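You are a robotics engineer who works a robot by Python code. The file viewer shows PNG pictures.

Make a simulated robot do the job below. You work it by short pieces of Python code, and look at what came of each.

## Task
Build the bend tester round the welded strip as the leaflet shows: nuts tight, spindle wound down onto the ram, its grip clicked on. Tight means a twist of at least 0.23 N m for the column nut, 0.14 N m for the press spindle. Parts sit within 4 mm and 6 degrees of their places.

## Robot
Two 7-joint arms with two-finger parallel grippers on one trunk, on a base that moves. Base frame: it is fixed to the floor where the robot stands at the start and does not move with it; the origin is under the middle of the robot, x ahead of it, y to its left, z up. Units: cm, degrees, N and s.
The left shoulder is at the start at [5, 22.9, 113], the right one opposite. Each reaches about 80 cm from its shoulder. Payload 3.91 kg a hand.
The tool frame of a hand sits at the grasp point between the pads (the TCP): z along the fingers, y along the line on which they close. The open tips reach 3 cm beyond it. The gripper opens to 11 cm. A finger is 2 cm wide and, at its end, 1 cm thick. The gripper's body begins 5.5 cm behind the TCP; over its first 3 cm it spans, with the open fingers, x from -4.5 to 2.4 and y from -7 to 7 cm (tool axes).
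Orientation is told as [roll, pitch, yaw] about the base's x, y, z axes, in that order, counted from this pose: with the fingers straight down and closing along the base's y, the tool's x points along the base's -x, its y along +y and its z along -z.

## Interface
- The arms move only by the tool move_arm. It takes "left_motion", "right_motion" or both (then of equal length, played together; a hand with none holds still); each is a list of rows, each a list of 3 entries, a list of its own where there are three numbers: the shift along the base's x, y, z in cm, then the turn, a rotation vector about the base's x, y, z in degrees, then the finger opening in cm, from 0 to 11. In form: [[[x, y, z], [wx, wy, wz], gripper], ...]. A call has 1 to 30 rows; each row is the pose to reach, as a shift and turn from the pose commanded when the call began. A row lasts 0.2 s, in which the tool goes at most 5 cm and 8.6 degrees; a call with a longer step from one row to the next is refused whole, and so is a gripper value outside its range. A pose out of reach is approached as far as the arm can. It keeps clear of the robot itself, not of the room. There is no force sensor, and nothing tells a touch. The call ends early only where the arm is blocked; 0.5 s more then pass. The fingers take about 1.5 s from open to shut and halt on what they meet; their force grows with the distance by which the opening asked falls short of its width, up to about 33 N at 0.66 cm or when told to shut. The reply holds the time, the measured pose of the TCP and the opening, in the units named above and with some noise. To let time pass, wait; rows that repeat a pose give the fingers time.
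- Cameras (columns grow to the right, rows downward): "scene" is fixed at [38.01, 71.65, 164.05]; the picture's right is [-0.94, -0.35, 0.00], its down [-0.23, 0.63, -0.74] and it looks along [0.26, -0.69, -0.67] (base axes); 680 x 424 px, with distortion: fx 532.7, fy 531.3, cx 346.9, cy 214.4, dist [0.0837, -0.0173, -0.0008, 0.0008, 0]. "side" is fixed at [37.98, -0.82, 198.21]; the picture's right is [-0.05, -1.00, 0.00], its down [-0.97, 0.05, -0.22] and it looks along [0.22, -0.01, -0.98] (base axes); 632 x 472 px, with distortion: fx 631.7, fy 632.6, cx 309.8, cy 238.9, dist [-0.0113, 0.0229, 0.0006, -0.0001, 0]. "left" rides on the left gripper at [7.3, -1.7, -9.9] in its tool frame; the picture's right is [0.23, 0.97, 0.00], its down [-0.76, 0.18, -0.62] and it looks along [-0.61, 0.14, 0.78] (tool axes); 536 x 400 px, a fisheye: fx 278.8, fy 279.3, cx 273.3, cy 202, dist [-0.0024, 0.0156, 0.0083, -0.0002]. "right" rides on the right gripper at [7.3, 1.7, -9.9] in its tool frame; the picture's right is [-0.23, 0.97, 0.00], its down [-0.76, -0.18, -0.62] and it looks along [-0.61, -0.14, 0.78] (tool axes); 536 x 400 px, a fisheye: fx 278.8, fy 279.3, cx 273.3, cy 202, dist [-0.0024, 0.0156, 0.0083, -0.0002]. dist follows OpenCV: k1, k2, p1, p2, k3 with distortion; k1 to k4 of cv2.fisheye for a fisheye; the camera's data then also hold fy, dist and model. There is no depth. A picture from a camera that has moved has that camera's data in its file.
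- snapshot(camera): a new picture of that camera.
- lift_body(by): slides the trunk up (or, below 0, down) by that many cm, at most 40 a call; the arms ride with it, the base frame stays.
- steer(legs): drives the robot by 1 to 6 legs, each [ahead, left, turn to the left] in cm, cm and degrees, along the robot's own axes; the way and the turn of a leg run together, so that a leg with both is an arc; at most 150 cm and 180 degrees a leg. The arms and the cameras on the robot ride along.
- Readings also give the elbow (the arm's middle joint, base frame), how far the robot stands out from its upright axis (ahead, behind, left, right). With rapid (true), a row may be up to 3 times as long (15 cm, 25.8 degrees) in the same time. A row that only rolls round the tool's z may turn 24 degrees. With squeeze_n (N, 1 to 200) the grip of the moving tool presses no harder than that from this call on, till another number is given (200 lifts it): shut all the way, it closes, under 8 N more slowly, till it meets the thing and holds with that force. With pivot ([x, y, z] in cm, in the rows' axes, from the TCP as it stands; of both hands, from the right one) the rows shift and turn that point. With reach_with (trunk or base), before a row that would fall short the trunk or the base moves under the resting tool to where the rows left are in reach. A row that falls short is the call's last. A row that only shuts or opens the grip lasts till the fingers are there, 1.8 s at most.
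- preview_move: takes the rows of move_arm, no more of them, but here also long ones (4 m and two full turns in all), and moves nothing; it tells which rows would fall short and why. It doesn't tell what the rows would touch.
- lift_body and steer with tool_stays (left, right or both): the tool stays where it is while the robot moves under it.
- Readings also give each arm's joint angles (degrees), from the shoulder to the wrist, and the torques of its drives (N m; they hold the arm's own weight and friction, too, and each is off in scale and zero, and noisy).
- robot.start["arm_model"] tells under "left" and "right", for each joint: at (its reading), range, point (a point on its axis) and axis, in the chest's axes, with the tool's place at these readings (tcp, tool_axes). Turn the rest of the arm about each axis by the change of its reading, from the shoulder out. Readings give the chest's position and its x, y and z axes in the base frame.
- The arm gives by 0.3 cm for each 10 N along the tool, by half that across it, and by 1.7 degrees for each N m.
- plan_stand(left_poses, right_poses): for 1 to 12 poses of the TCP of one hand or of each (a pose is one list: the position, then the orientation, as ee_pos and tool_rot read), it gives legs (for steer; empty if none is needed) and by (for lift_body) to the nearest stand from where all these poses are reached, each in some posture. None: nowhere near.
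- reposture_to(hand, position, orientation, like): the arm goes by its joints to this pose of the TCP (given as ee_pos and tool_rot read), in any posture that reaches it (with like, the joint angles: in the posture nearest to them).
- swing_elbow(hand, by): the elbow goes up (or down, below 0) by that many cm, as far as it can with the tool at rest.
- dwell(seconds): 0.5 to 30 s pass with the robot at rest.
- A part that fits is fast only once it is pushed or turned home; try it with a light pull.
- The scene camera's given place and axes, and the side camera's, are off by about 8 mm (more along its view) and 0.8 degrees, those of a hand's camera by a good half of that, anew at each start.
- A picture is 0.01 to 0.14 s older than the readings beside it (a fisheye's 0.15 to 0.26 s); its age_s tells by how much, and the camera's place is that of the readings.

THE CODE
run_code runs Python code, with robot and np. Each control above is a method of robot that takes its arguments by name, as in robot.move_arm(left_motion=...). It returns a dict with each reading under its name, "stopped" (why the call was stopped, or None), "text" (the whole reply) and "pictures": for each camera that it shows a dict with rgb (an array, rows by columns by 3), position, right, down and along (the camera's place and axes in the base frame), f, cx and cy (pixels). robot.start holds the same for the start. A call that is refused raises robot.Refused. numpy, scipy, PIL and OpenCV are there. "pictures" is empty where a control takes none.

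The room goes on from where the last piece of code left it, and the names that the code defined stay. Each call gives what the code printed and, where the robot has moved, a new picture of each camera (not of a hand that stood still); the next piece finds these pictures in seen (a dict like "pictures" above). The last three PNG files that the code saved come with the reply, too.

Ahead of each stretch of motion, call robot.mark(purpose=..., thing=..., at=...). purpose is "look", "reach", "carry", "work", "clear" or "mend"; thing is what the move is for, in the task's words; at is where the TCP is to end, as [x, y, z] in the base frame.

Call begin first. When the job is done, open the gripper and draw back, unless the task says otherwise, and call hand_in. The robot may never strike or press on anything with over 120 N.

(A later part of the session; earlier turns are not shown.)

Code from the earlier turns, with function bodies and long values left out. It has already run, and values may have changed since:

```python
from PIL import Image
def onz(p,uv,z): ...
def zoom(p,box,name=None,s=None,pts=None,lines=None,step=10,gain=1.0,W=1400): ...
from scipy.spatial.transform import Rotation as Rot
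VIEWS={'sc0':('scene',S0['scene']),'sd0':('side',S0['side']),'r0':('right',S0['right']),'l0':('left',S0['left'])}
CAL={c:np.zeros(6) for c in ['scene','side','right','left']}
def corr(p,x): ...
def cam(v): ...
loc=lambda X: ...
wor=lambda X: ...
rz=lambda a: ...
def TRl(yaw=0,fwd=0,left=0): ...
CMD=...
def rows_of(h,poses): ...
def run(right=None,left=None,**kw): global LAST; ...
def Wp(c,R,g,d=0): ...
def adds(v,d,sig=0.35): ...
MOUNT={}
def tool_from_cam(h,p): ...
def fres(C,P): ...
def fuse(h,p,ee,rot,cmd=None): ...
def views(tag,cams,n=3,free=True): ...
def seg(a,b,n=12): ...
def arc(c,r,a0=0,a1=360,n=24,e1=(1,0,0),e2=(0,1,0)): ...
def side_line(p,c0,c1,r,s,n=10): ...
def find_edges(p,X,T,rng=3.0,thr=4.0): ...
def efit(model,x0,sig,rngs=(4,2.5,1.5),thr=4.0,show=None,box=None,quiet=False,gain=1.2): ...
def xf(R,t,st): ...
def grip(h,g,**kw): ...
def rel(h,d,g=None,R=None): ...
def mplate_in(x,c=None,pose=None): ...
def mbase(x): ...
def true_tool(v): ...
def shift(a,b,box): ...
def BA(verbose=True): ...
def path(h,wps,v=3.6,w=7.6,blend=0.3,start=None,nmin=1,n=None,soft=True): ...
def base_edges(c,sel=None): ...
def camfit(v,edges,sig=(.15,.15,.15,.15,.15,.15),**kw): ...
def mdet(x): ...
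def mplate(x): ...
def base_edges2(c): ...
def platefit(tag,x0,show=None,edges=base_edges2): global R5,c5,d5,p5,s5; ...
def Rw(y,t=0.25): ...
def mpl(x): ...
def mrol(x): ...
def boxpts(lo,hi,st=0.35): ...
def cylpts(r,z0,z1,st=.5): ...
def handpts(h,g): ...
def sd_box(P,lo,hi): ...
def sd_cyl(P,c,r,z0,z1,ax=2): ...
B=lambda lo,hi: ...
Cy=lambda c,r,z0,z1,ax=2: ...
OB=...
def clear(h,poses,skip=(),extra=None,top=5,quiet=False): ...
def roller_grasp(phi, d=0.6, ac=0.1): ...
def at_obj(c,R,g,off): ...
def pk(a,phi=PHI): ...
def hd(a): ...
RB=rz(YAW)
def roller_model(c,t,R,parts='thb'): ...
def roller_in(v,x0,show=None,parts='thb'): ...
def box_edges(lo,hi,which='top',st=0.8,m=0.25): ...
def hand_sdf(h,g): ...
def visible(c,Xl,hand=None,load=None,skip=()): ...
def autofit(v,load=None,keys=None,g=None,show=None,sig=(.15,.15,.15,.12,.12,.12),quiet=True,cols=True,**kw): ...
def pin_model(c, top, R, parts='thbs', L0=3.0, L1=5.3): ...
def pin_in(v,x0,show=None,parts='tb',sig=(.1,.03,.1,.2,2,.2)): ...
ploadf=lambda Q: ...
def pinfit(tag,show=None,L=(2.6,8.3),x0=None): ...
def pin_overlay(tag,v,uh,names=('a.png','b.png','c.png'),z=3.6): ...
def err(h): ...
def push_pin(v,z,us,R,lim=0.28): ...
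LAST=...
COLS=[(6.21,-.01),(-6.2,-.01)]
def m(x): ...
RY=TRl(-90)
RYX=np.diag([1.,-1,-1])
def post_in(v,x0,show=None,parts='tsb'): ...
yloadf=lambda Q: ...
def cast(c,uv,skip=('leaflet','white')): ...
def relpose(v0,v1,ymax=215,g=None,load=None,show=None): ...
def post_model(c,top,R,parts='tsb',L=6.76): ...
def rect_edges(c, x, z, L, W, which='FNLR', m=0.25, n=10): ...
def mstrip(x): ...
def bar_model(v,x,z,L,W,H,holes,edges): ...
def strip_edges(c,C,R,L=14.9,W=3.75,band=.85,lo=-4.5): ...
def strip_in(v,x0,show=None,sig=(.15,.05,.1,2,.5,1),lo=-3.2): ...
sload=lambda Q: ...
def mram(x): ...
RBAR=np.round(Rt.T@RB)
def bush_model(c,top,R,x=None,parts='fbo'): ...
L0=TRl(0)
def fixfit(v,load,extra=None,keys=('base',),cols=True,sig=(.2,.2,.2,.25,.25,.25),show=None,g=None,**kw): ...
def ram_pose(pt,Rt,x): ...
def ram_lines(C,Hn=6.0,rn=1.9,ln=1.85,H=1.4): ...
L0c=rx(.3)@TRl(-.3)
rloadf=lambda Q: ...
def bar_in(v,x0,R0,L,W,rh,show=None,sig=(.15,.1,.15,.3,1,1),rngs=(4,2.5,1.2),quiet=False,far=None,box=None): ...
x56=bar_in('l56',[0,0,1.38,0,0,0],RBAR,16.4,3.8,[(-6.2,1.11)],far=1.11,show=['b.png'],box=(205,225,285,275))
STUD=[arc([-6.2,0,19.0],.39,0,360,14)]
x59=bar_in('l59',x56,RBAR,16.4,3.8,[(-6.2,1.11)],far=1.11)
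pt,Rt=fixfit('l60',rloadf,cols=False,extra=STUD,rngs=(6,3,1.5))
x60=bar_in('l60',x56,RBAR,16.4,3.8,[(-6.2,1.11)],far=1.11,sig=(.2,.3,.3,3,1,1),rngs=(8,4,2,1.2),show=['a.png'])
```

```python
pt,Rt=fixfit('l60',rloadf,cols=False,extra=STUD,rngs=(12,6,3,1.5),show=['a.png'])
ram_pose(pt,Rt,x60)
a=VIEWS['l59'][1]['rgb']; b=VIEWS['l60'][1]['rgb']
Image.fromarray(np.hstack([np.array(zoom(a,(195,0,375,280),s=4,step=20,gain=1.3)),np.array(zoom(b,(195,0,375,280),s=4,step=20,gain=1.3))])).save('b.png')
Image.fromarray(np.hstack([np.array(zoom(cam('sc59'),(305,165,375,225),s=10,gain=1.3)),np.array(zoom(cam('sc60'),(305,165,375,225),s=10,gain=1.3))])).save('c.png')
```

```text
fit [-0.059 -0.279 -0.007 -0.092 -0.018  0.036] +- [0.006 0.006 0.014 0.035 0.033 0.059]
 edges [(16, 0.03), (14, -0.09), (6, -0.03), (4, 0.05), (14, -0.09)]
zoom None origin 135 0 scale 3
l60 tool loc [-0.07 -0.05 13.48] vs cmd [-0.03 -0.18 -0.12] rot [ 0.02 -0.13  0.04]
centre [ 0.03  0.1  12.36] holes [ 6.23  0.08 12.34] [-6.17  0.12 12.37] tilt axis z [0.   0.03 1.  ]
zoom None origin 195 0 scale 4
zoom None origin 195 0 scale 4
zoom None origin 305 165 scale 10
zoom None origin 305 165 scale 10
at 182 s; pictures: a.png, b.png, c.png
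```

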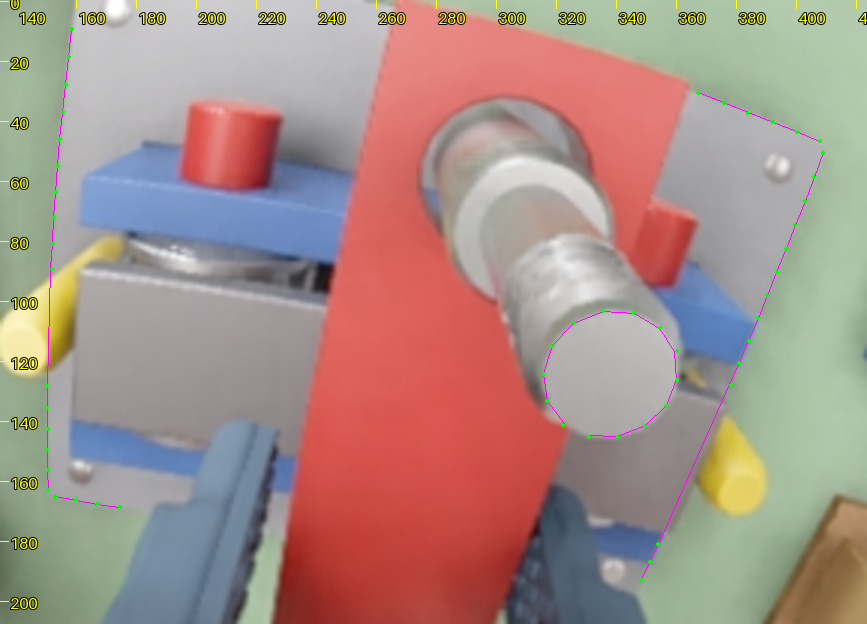

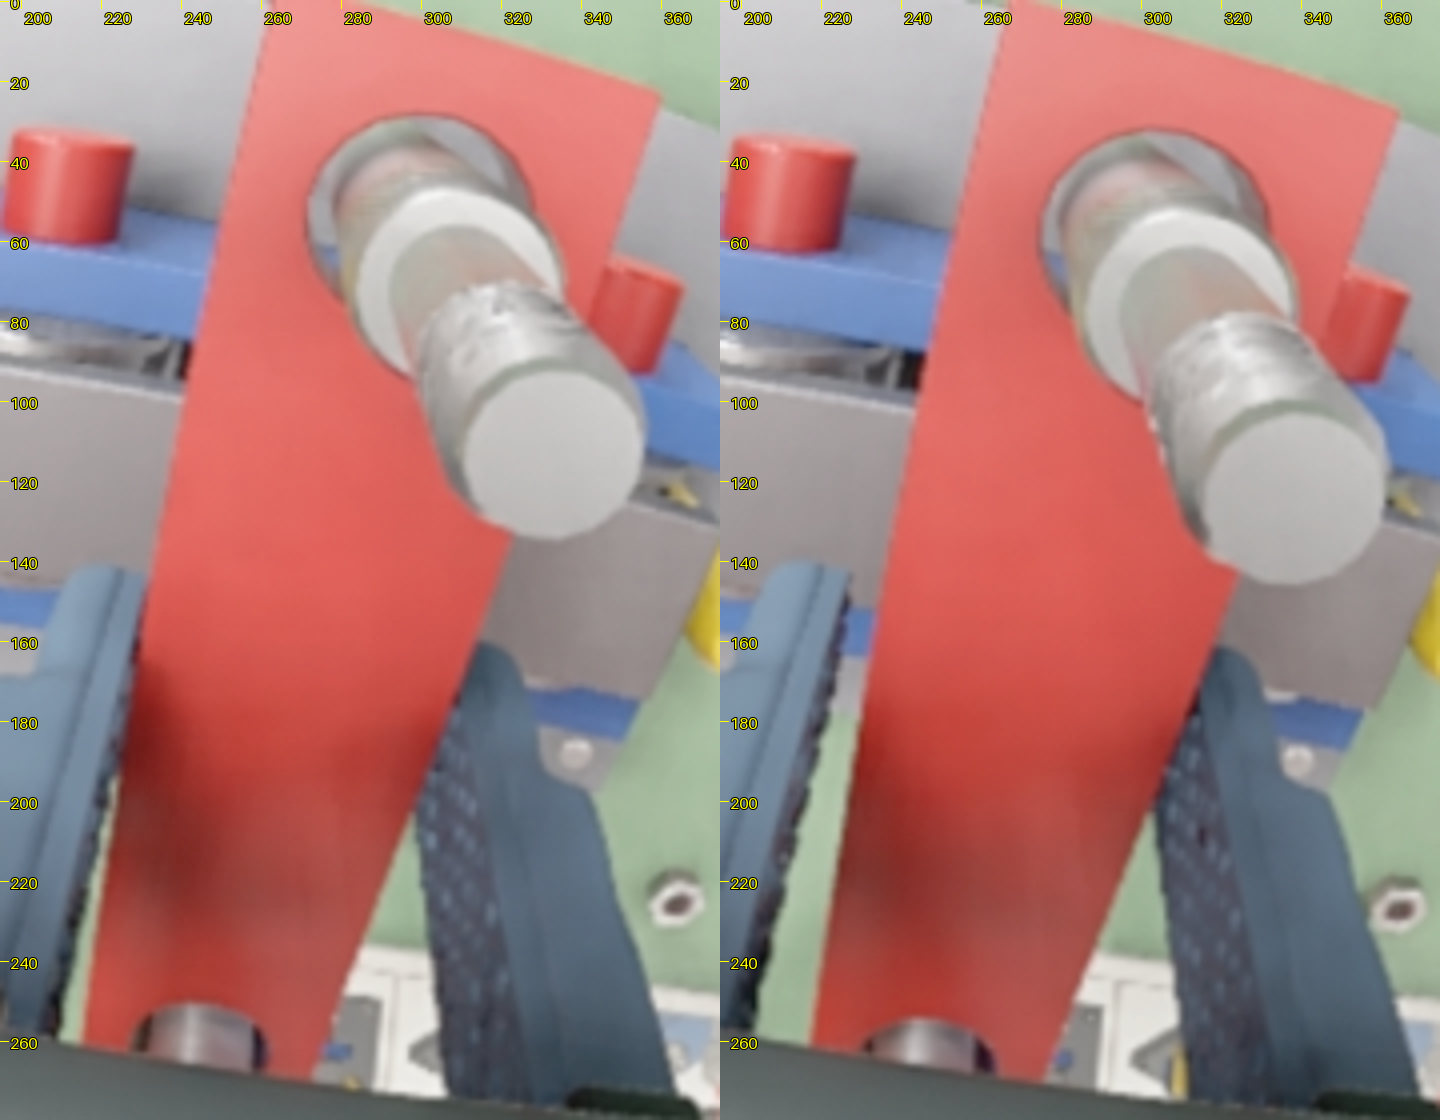

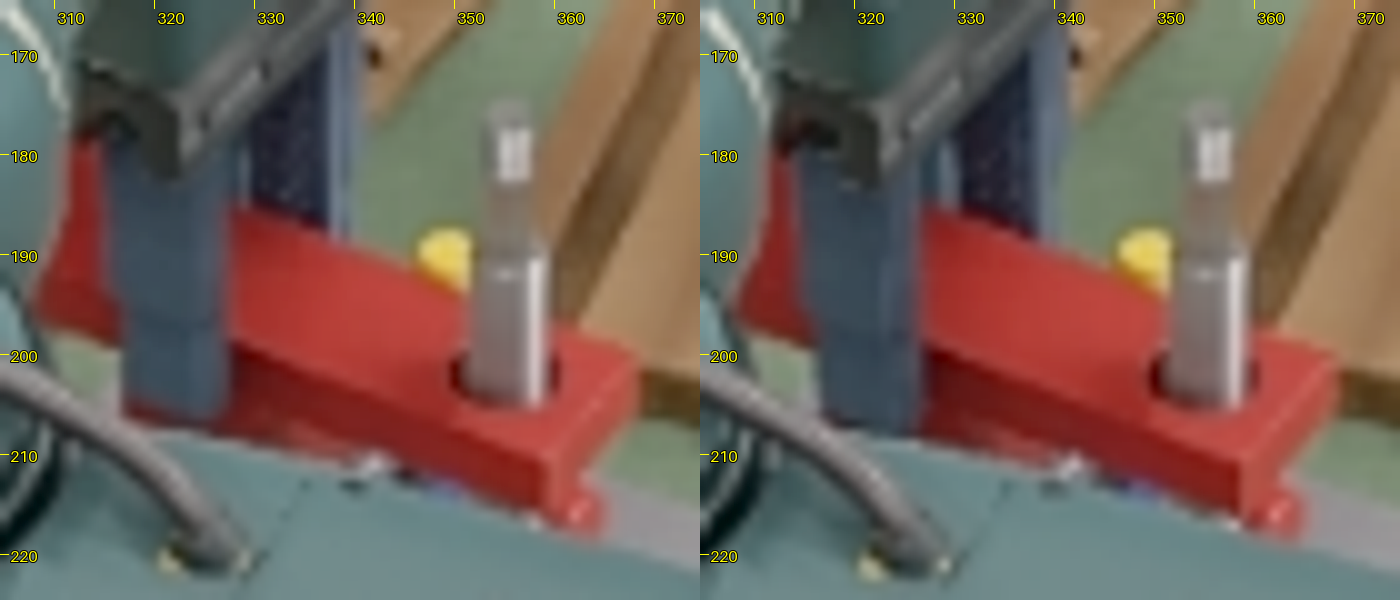

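```python
run(left=[Wp([-.035,.135,13.6],L0c,5.2)]*3)
views('61',['left','scene'],free=False)
pt,Rt=fixfit('l61',rloadf,cols=False,extra=STUD,rngs=(12,6,3,1.5))
x61=bar_in('l61',x60,RBAR,16.4,3.8,[(-6.2,1.11)],far=1.11,sig=(.2,.3,.3,3,1,1),rngs=(8,4,2,1.2),show=['a.png'])
ram_pose(pt,Rt,x61)
```

```text
left loc [ 0.15  0.08 13.58] err [ 0.19 -0.06 -0.02] rot err [-0.   -0.1   0.06] grip 5.18 q [91.2, 14.1, -88.7, 88.5, -89.1, 92.0, -105.8] tau [12.6, -0.55, 5.92, 0.06, 0.11, -0.06, -0.01] t 183.2
fit [-0.035 -0.213  0.049 -0.112 -0.019  0.047] +- [0.006 0.006 0.014 0.035 0.035 0.062]
 edges [(16, 0.09), (14, -0.13), (6, 0.03), (4, 0.0), (14, -0.15)]
l61 tool loc [ 0.02  0.01 13.47] vs cmd [ 0.06 -0.13 -0.13] rot [ 0.03 -0.15  0.04]
fit [-0.007  0.089  1.086  2.643  0.31  -0.059] +- [0.005 0.006 0.017 0.77  0.19  0.069]
 edges [(7, -0.03), (10, 0.06), (4, -0.15), (4, 0.38), (8, 0.01), (16, -0.14), (10, 0.05)]
zoom None origin 203 0 scale 3
centre [ 0.03  0.1  12.39] holes [ 6.23  0.08 12.37] [-6.17  0.12 12.4 ] tilt axis z [0.   0.04 1.  ]
at 183 s; pictures: scene, left, side, a.png
```

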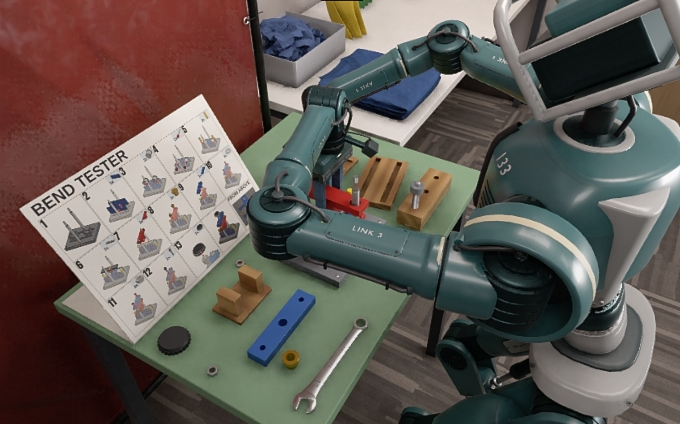

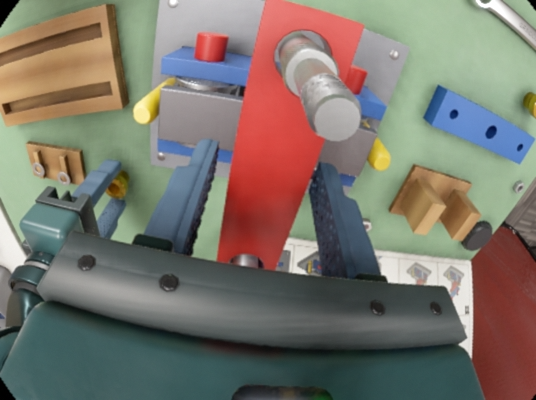

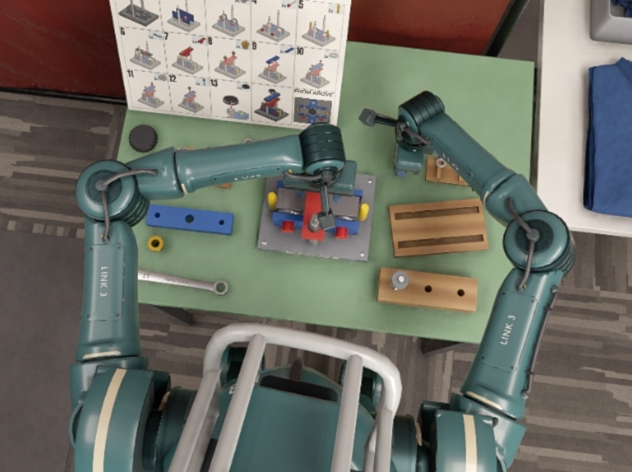

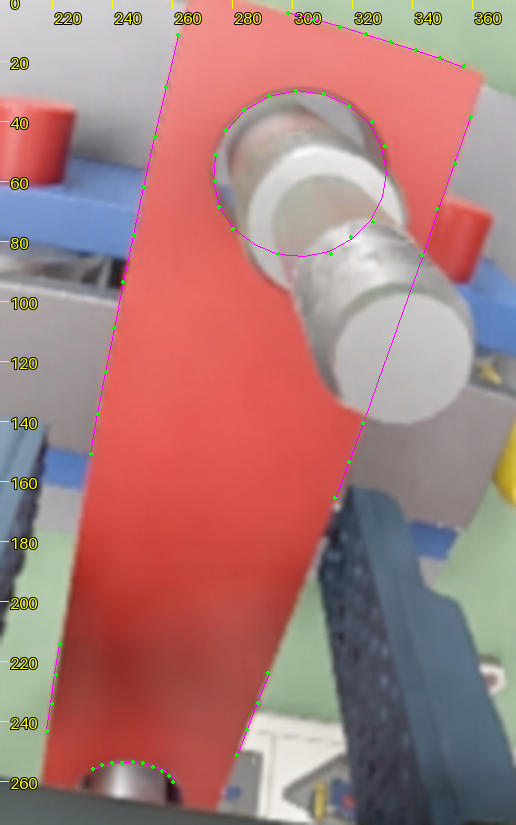

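```python
BP=(1.47,.815,1.07,2.3,.89)
c=cam('r56'); xb=efit(lambda x:bush_model(c,wor(x[:3]),RB,BP,'fbu'),[12.31,-15.15,.4],[.2,.2,.05],rngs=(3,2,1.2)); print('tool',loc(true_tool('r56')[0]))
OB['ram']=B([-8.2,-1.9,10.95],[8.25,2.0,12.38]); OB['nose']=B([-1.9,-1.9,6.35],[1.9,2,11])
xl=efit(lambda x:sum([bush_model(cam(v),wor(x[:3]),RB,BP,p) for v,p in(('l50','fbuo'),('l54','fbuo'),('l56','fb'),('l47','fbuo'),('sd56','fFb'))],[]),[-9.95,29.65,.4],[.3,.3,.05],rngs=(3,2,1.2))
robot.mark(purpose='reach',thing='brass bush (first)',at=list(CMD['right'][0]))
grip('right',0)
views('62',['right'])
def bush_in(v,x0,show=None,parts='fbuo',sig=(.1,.05,.08,.3,.7),rngs=(3,2,1.2)):
    h=VIEWS[v][0]; c=dict(corr(MOUNT[h],CAL[h]),rgb=VIEWS[v][1]['rgb'])
    return efit(lambda x:bush_model(c,x[:3],Rot.from_rotvec(np.radians([x[3],x[4],0])).as_matrix()@RYX,BP,parts),x0,sig,show=show,rngs=rngs)
xb62=bush_in('r62',[0.03,0,2.1,0,0],show=['a.png'])
```

```text
fit [ 12.248 -15.098   0.583] +- [0.008 0.025 0.04 ]
 edges [(12, 0.09), (16, -0.12), (8, -0.12)]
tool [ 12.32 -15.15   2.48]
fit [-10.075  29.68    0.526] +- [0.016 0.016 0.018]
 edges [(12, 0.31), (16, 0.2), (7, 0.09), (8, -0.06), (12, 0.21), (16, 0.22), (8, 0.14), (8, -0.1), (12, 0.51), (16, 0.46), (10, -0.53), (15, 0.5), (7, 0.85), (4, 0.37), (12, 0.29), (12, 0.05), (16, 0.39)]
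right loc [ 12.21 -15.23   2.54] err [-0.12 -0.18 -0.01] rot err [-0.1   0.   -0.14] grip 2.83 q [95.4, 18.3, -121.3, 62.8, -70.7, 66.7, -50.7] tau [16.57, -0.34, 3.21, -1.34, 0.08, -0.06, -0.06] t 184.0
fit [ 0.099 -0.004  2.032 -0.148  0.34 ] +- [0.02  0.007 0.034 0.295 0.337]
 edges [(12, 0.02), (16, -0.11), (8, 0.0), (8, 0.0)]
zoom None origin 234 117 scale 10
at 184 s; pictures: scene, right, side, a.png
```

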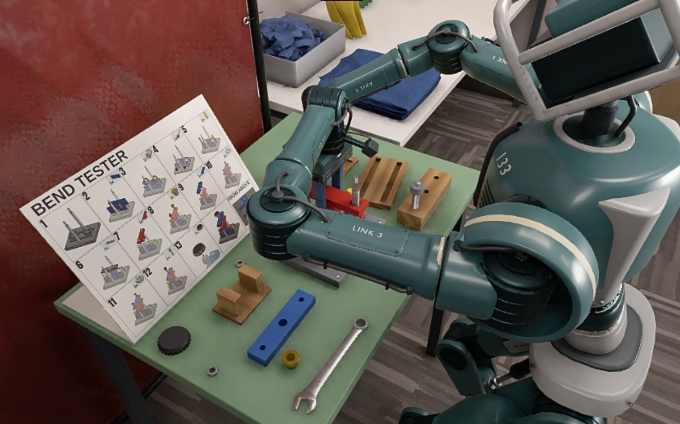

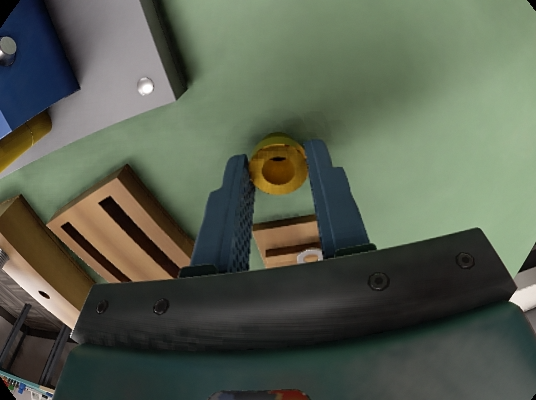

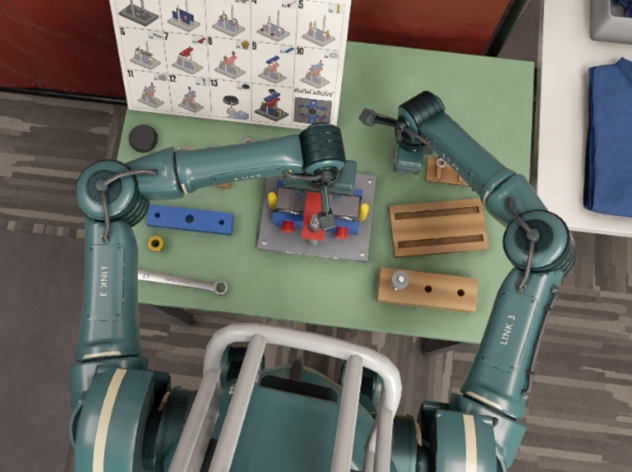

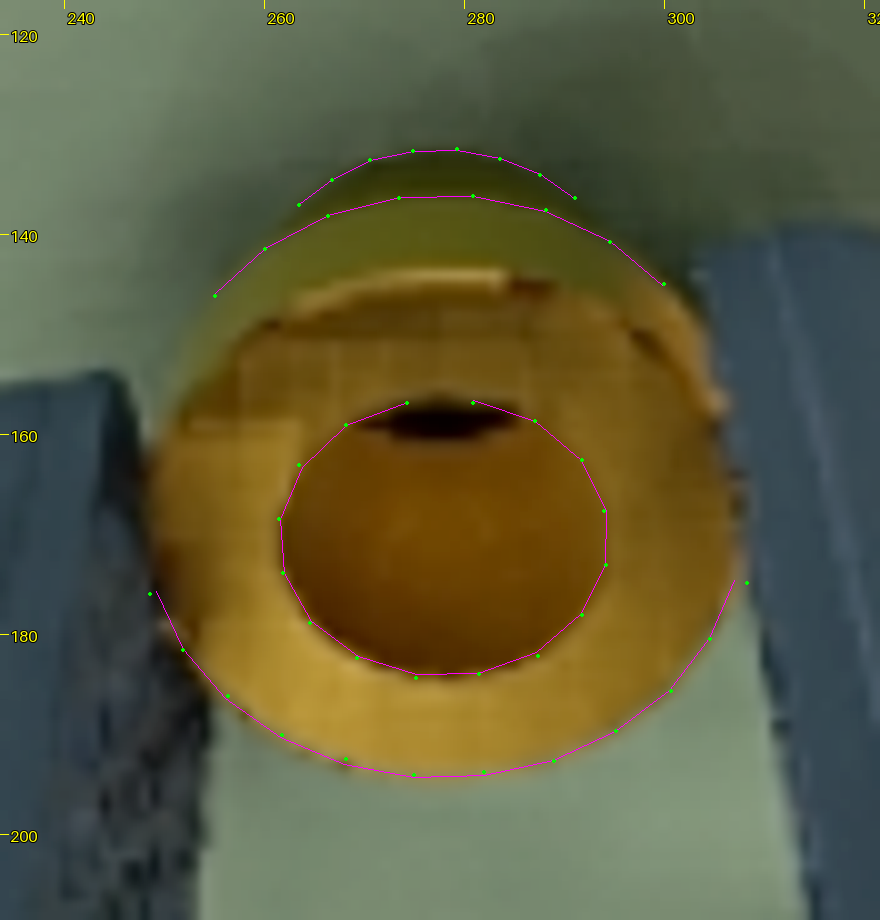

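```python
OB.pop('bushR',None)
offB=np.array([.09,0,2.04]); bload=np.r_[cylpts(1.5,2.04,2.93),cylpts(1.1,2.93,4.34)]+[.09,0,0]
pl=path('left',[Wp([-.035,.135,18.5],L0,5.2),Wp([-6,20,17],L0,5),Wp([-10.1,29.75,6.6],L0,4.8)],blend=.45,v=3.0)
pr=path('right',[at_obj([12.0,-14.5,14],RY,0,offB),at_obj([7.2,-4,24],RY,0,offB),at_obj([6.24,.12,22.4],RY,0,offB)],blend=.45,v=3.0,n=len(pl))
clear('left',pl); clear('right',pr,extra=bload,skip=('table',))
from scipy.spatial import cKDTree
def hands_gap(pl,pr):
    N=max(len(pl),len(pr)); out=[]
    for i in range(N):
        P=[]
        for h,ps in(('left',pl),('right',pr)):
            p,R,g=ps[min(i,len(ps)-1)]; P.append(np.concatenate(list(handpts(h,max(g,0)).values()))[::7]@R.T+p)
        out.append(cKDTree(P[0]).query(P[1])[0].min())
    print('hands gap',np.round(out,1))
hands_gap(pl,pr); print(len(pl),len(pr),robot.preview_move(left_motion=rows_of('left',pl),right_motion=rows_of('right',pr))['text'])
robot.mark(purpose='carry',thing='brass bush (first)',at=list(wor([6.2,0,15.3])))
run(left=pl,right=pr)
views('63',['right','left','side','scene'])
for k in('l63','r63'): Image.fromarray(VIEWS[k][1]['rgb']).resize((1072,800),Image.BICUBIC).save(k+'.png')
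```

```text
clearance ['finger-ram 0.55 @0', 'finger-nose 0.90 @0', 'body-studF 2.36 @0', 'finger-colN 3.27 @3', 'finger-studN 3.38 @3']
clearance ['load-studF 1.58 @17', 'finger-studF 2.56 @17', 'load-wrack 3.96 @0', 'finger-wrack 4.34 @0', 'load-base 4.43 @0']
hands gap [ 9.   9.  10.  12.3 14.  15.4 16.9 18.3 19.4 20.5 21.1 21.4 21.8 22.1 22.2 22.2 22.3 22.3]
18 18 every row is in reach
right loc [ 6.15 -0.14 24.41] err [-0.09 -0.17 -0.03] rot err [-0.1   0.   -0.14] grip 0.0 q [116.4, 4.6, -109.9, 65.4, -58.9, 86.5, -34.6] tau [14.64, 0.89, 3.43, -2.43, 0.04, -0.06, -0.04] t 187.7
left loc [-9.97 29.74  6.5 ] err [ 0.13 -0.01 -0.1 ] rot err [-0.1  -0.    0.16] grip 4.83 q [80.1, 73.6, -90.1, 124.7, -97.7, 83.5, -128.5] tau [6.34, 0.77, 5.22, 0.83, 0.13, -0.13, -0.02] t 187.7
at 188 s; pictures: scene, right, left, side, l63.png, r63.png
```

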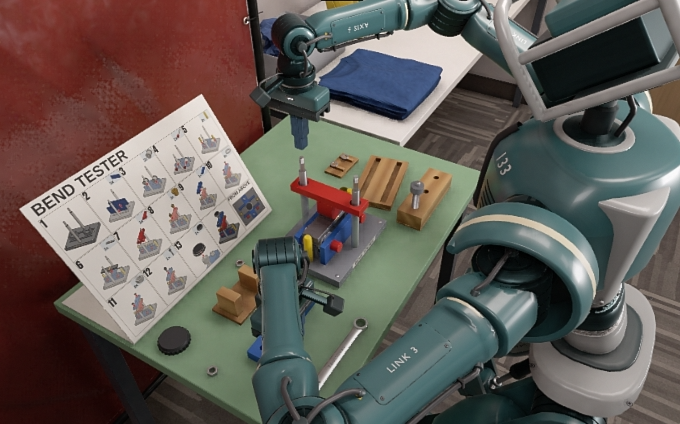

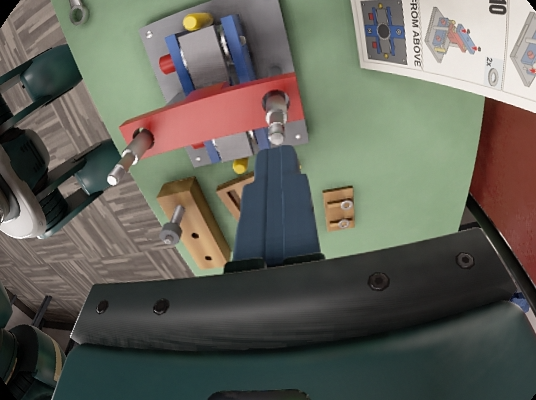

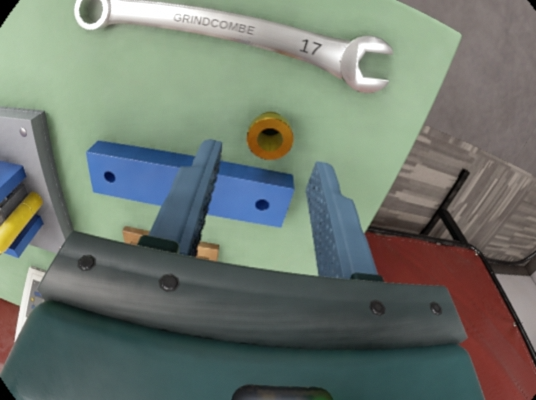

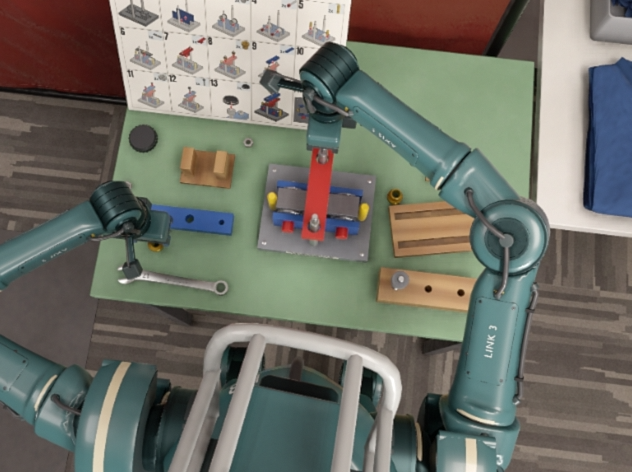

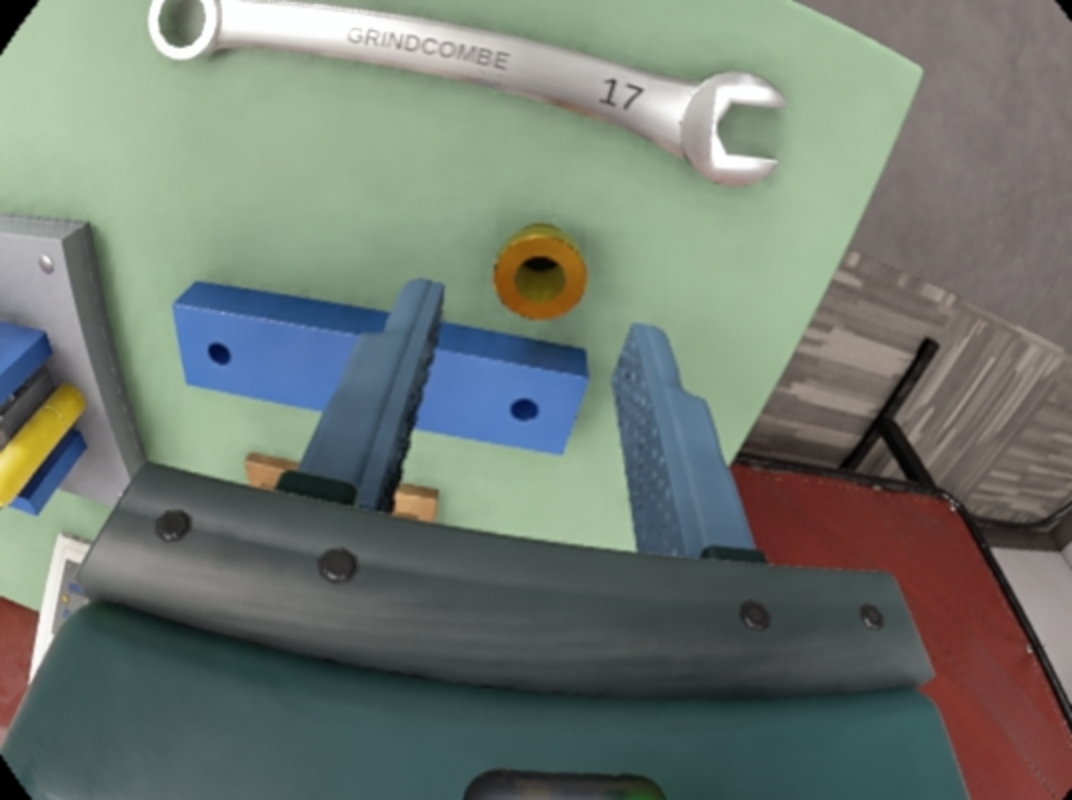

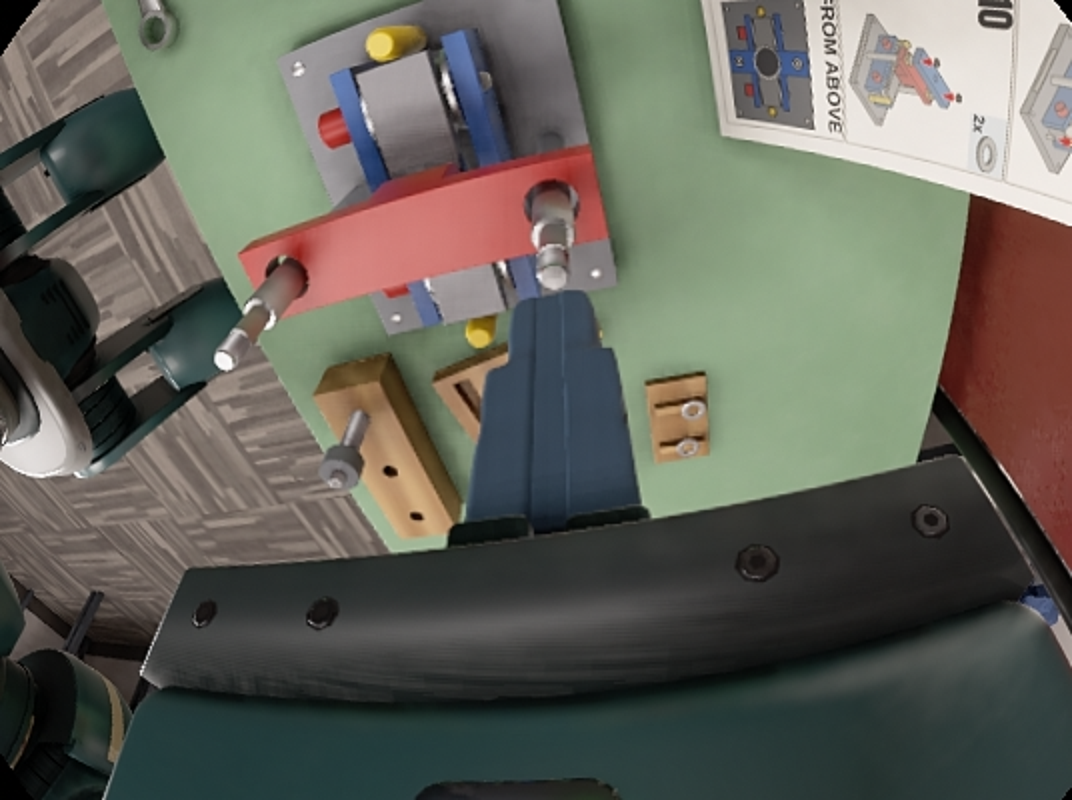

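```python
zoom(cam('sd63'),(365,170,425,225),'a.png',s=18,gain=1.2)
zoom(cam('sc63'),(320,150,400,225),'b.png',s=13,gain=1.2)
d=np.abs(VIEWS['sd63'][1]['rgb'].astype(int)-VIEWS['sd54'][1]['rgb'].astype(int)).max(2)
Image.fromarray(np.clip(d*4,0,255).astype(np.uint8)).crop((80,110,540,340)).resize((1380,690)).save('c.png')
print(loc(onz(cam('sd63'),np.array([[394.5,197]]),wor([0,0,-.4])[2])))
print(LAST['text'])
```

```text
zoom a.png origin 365 170 scale 18
zoom b.png origin 320 150 scale 13
[[  4.68 -14.57  -0.4 ]]
clock: 187.7
left_ee_pos: [65.51, 26.61, 88.38]
left_tool_rot: [-0.1, 0.0, -9.5]
left_grip_width: 4.83
left_joint angles: [80.1, 73.6, -90.1, 124.7, -97.7, 83.5, -128.5]
left_joint torques: [6.34, 0.77, 5.22, 0.83, 0.13, -0.13, -0.02]
left_elbow: [49.22, 51.46, 111.21]
right_ee_pos: [76.39, -5.55, 106.29]
right_tool_rot: [0.0, -0.1, -99.8]
right_grip_width: 0.0
right_joint angles: [116.4, 4.6, -109.9, 65.4, -58.9, 86.5, -34.6]
right_joint torques: [14.64, 0.89, 3.43, -2.43, 0.04, -0.06, -0.04]
right_elbow: [54.36, -25.68, 126.09]
left joints allow a turn about the tool's z of: [40.0, -300.0]
right joints allow a turn about the tool's z of: [220.0, -140.0]
trunk travel left (down, up): [-34.9, 15.4]
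robot x, y, heading: [25.63, 3.19, -9.7]
stands out: [57.3, 29.5, 58.3, 30.6]
chest position: [25.29, 2.94, 112.89]
chest axes: [[0.9861, -0.1659, 0.0], [0.1659, 0.9861, 0.0], [0.0, 0.0, 1.0]]
at 188 s; pictures: a.png, b.png, c.png
```

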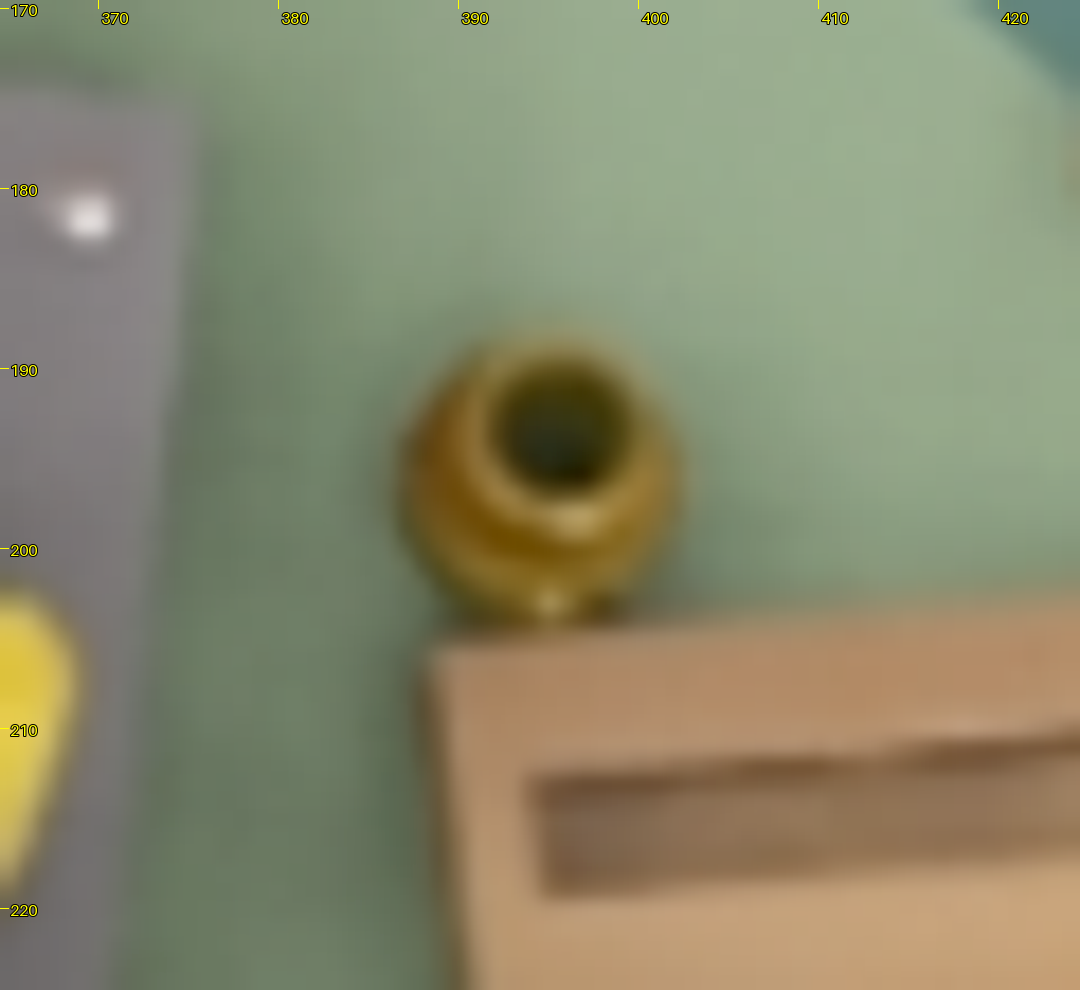

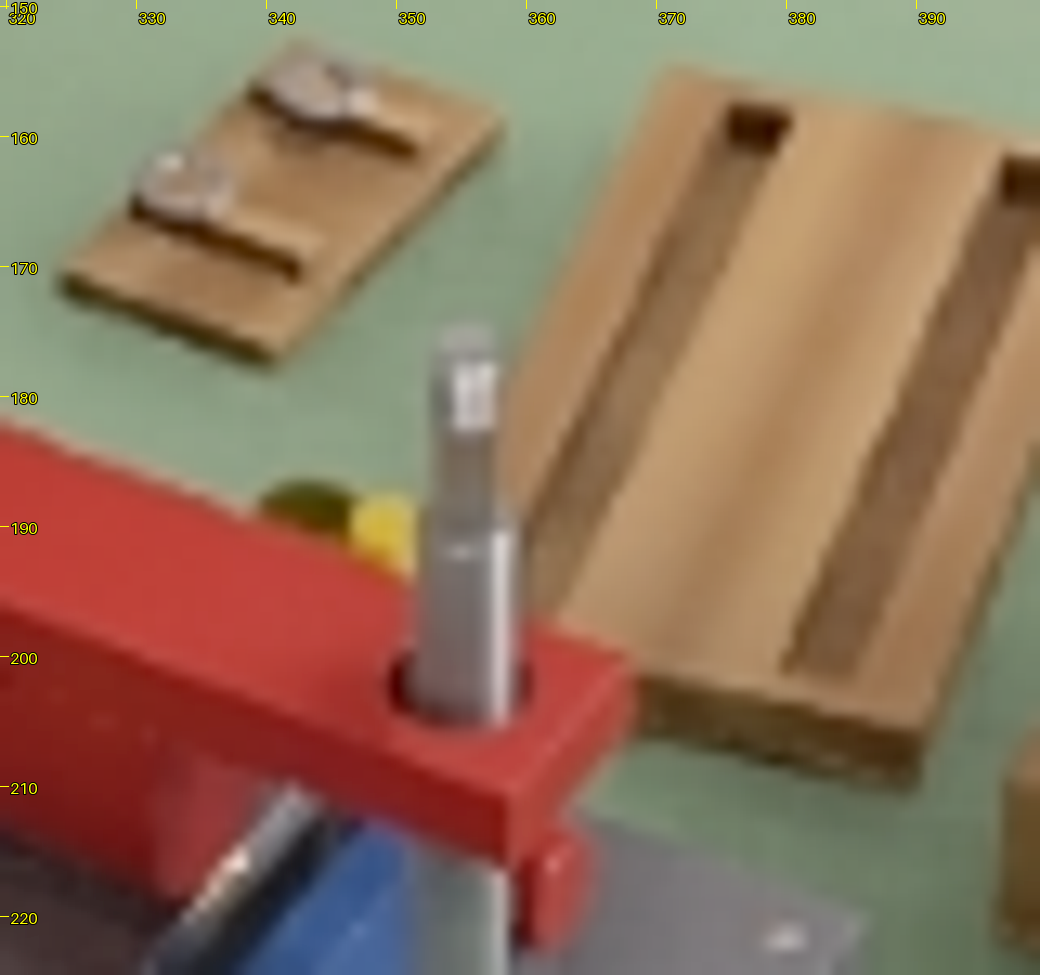

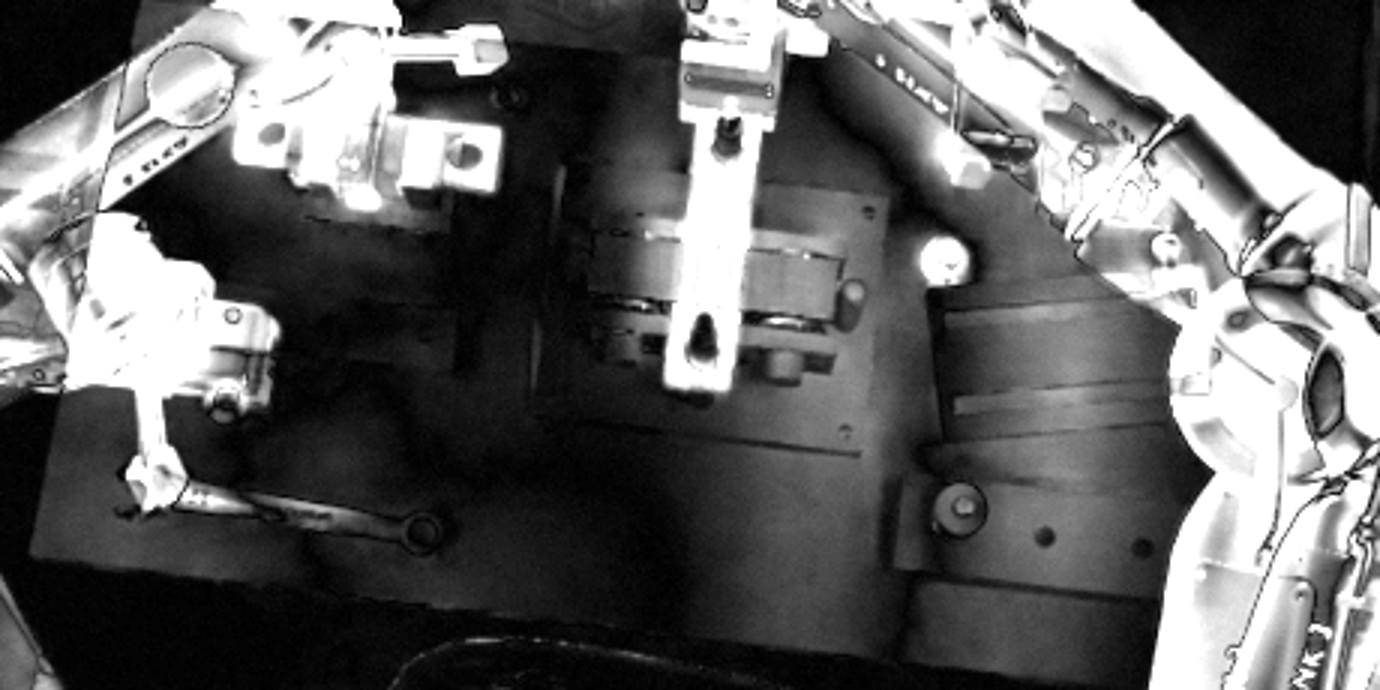

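```python
c=cam('l63'); xl=efit(lambda x:bush_model(c,wor(x[:3]),RB,BP,'fFbo'),[-10.05,29.68,.42],[.3,.3,.04],rngs=(4,2,1.2),show=['a.png']); print('tool',loc(true_tool('l63')[0]))
STUD2=[arc([u[0],u[1],19.0],.39,0,360,14) for u in COLS]
pt,Rt=fixfit('r63',None,cols=False,extra=STUD2,rngs=(5,3,1.5),g=0)
def ram_w(v,x0=(0.03,.1,0,12.38),show=None,holes=((-6.2,0,360),(6.2,0,360)),sides=((1,-8,8),(-1,-8,8)),ends=(1,-1),**kw):
    c=cam(v)
    def m(x):
        R=rz(x[2]); P=lambda a,b:wor(np.array([x[0],x[1],x[3]])+R@np.array([a,b,0]))
        return [(c,)+arc(P(a,0),1.11,a0,a1,16,RB[:,0],RB[:,1]) for a,a0,a1 in holes]+[(c,)+seg(P(a0,s*1.9),P(a1,s*1.9),16) for s,a0,a1 in sides]+[(c,)+seg(P(s*8.2,-1.6),P(s*8.2,1.6),6) for s in ends]
    x=efit(m,x0,[.2,.2,1,.03],show=show,rngs=(3,2,1.2),**kw); print('holes',[np.round(np.array(x[:2])+(rz(x[2])@np.array([a,0,0]))[:2],3) for a in(6.2,-6.2)]); return x
ram_w('r63',holes=((-6.2,-10,170),(6.2,-20,200)),show=['b.png'])
c=cam('sd63')
xf_=efit(lambda x:[(c,)+arc(wor([x[0],x[1],.45]),.84,0,360,16),(c,)+arc(wor([x[0],x[1],-.95]),1.49,30,130,8,RB[:,0],RB[:,1]),(c,)+arc(wor([x[0],x[1],-.95]),1.49,-130,-30,8,RB[:,0],RB[:,1])],[4.68,-14.55],[.4,.4],rngs=(3,2,1.2),show=['c.png'])
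print(loc(onz(c,np.array([[388.4,205.6],[425,202.6]]),wor([0,0,0])[2])))
```

```text
fit [-10.057  29.874   0.43 ] +- [0.018 0.008 0.035]
 edges [(12, 0.05), (12, -0.17), (16, 0.12), (8, -0.26)]
zoom None origin 232 96 scale 11
tool [-10.    29.73   6.61]
fit [ 0.076  0.182 -0.024  0.004  0.076 -0.097] +- [0.023 0.018 0.023 0.048 0.056 0.049]
 edges [(7, 0.1), (11, -0.03), (18, 0.09), (15, -0.03), (13, -0.11), (14, -0.17)]
r63 tool loc [ 6.25 -0.22 24.5 ] vs cmd [ 0.01 -0.25  0.06] rot [ 0.02 -0.02 -0.09]
fit [ 0.003  0.077 -0.166 12.38 ] +- [0.01  0.01  0.085 0.021]
 edges [(16, -0.07), (16, -0.21), (16, -0.35), (16, 0.18), (6, 0.0), (4, -0.18)]
zoom None origin 104 61 scale 5
holes [array([6.2 , 0.06]), array([-6.2,  0.1])]
fit [  5.121 -14.611] +- [0.038 0.03 ]
 edges [(16, 0.58), (8, -0.23), (8, 0.04)]
zoom None origin 372 174 scale 22
[[  2.7  -13.51   0.  ]
 [  4.15 -20.47   0.  ]]
at 188 s; pictures: a.png, b.png, c.png
```

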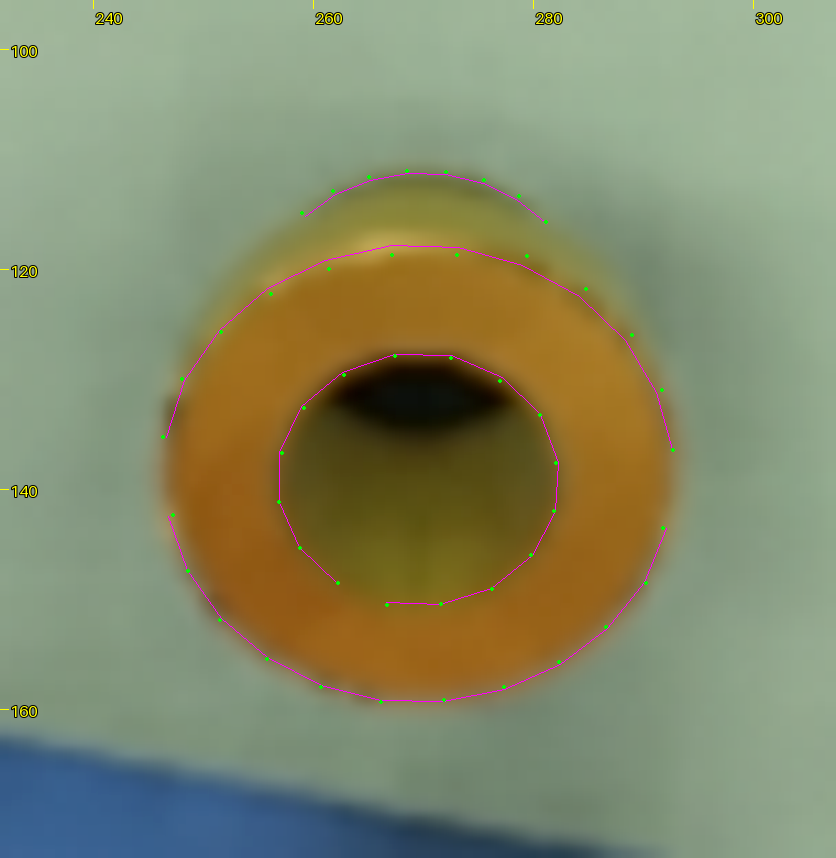

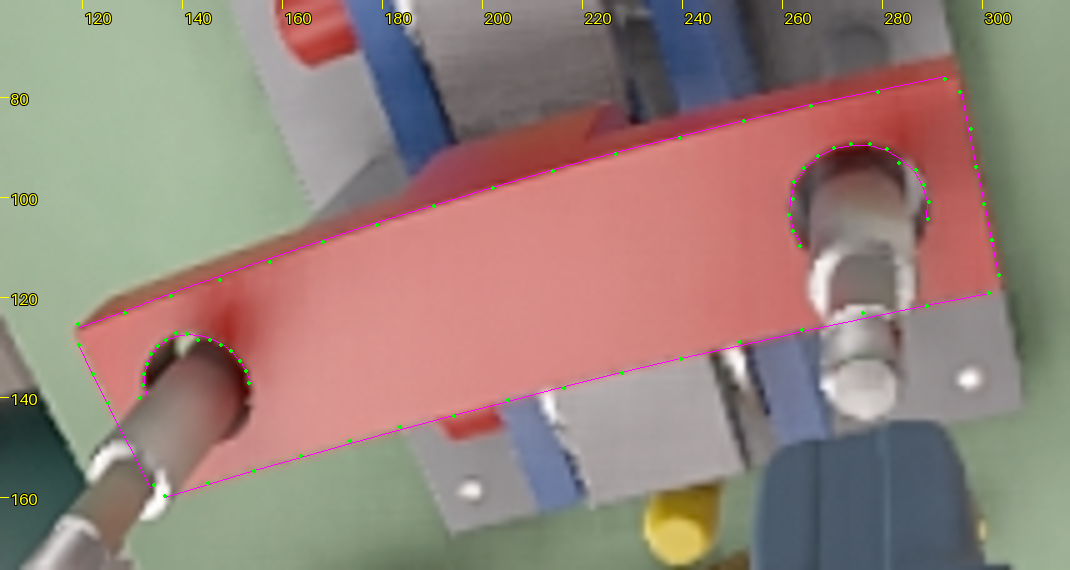

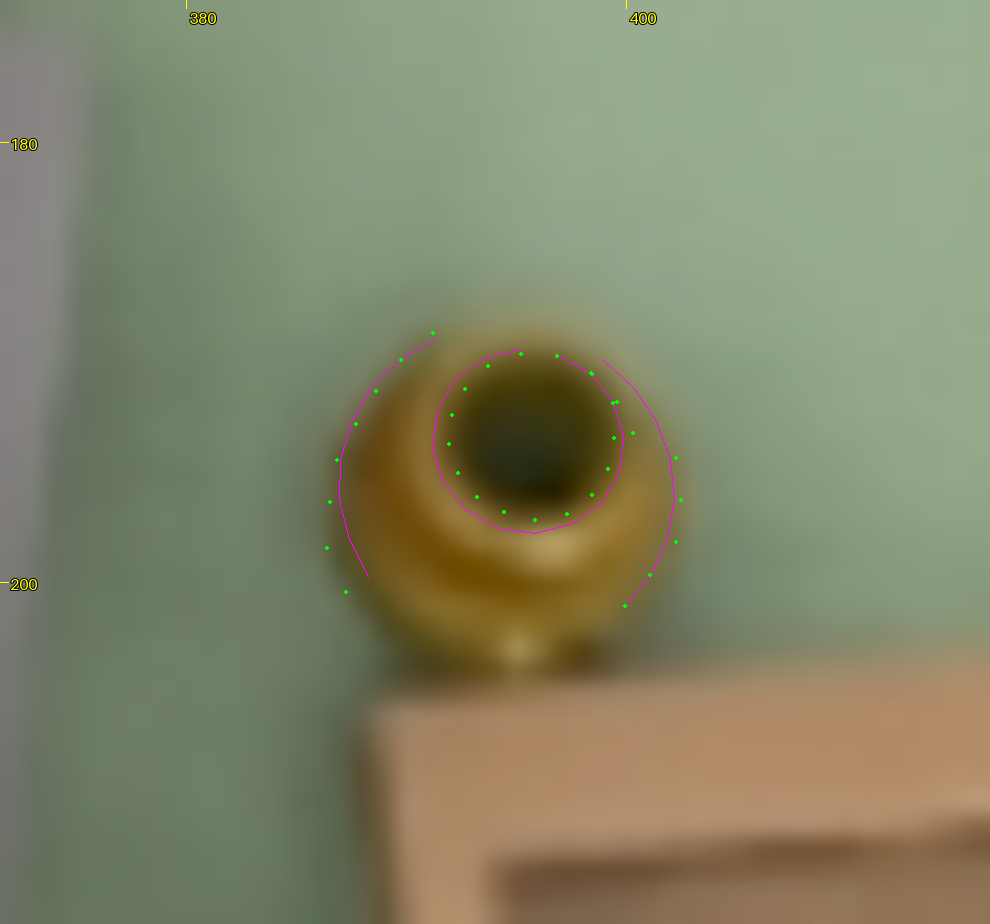

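```python
R0r=TRl(0)
OB['bushR']=Cy([5.1,-14.6],1.5,-1.85,.45); OB.pop('bushL',None)
pr=path('right',[Wp([6,-9,23],TRl(-60),2),Wp([5.2,-14.2,14],TRl(-10),4.2),Wp([5.15,-14.48,6.6],R0r,4.2)],blend=.45,v=3.2)
clear('right',pr)
pl=path('left',[Wp([-10.15,29.89,1.8],L0,4.4)],v=1.2); clear('left',pl)
print(robot.preview_move(left_motion=rows_of('left',pl+[pl[-1]]*(len(pr)-len(pl))),right_motion=rows_of('right',pr))['text'])
robot.mark(purpose='mend',thing='dropped brass bush',at=list(wor([5.1,-14.6,1.9])))
run(left=pl,right=pr)
robot.mark(purpose='reach',thing='brass bush (second)',at=list(CMD['left'][0]))
views('64',['right','left'])
c=cam('l64'); xl=efit(lambda x:bush_model(c,wor(x[:3]),RB,BP,'fbu'),[-10.05,29.85,.42],[.3,.3,.04],rngs=(4,2,1.2)); print('tool',loc(true_tool('l64')[0]))
for k in('l64','r64'): Image.fromarray(VIEWS[k][1]['rgb']).resize((1072,800),Image.BICUBIC).save(k+'.png')
```

```text
clearance ['finger-studF 2.36 @1', 'finger-bushR 3.31 @16', 'finger-plF 3.41 @13', 'finger-postR 3.81 @16', 'finger-base 3.83 @16']
clearance ['finger-table 0.72 @7', 'finger-cross 2.77 @3', 'body-cross 7.64 @7', 'body-table 9.30 @7', 'body-stand 10.18 @7']
every row is in reach
right loc [  5.04 -14.57   6.58] err [-0.11 -0.09 -0.02] rot err [ 0.3   0.2  -0.24] grip 4.16 q [98.5, 30.0, -112.6, 87.9, -81.3, 72.0, -124.6] tau [14.65, -0.44, 4.36, -0.39, 0.12, -0.02, -0.03] t 191.7
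left loc [-10.05  29.9    1.68] err [ 0.1   0.01 -0.12] rot err [-0.1   0.1   0.16] grip 4.49 q [76.2, 72.0, -95.7, 122.1, -103.7, 76.4, -128.1] tau [6.65, 1.41, 5.1, 1.36, 0.13, -0.06, -0.02] t 191.7
fit [-10.051  29.735   0.528] +- [0.024 0.008 0.037]
 edges [(12, 0.01), (16, -0.23), (8, -0.0)]
tool [-10.08  29.87   1.77]
at 192 s; pictures: scene, right, left, side, l64.png, r64.png
```

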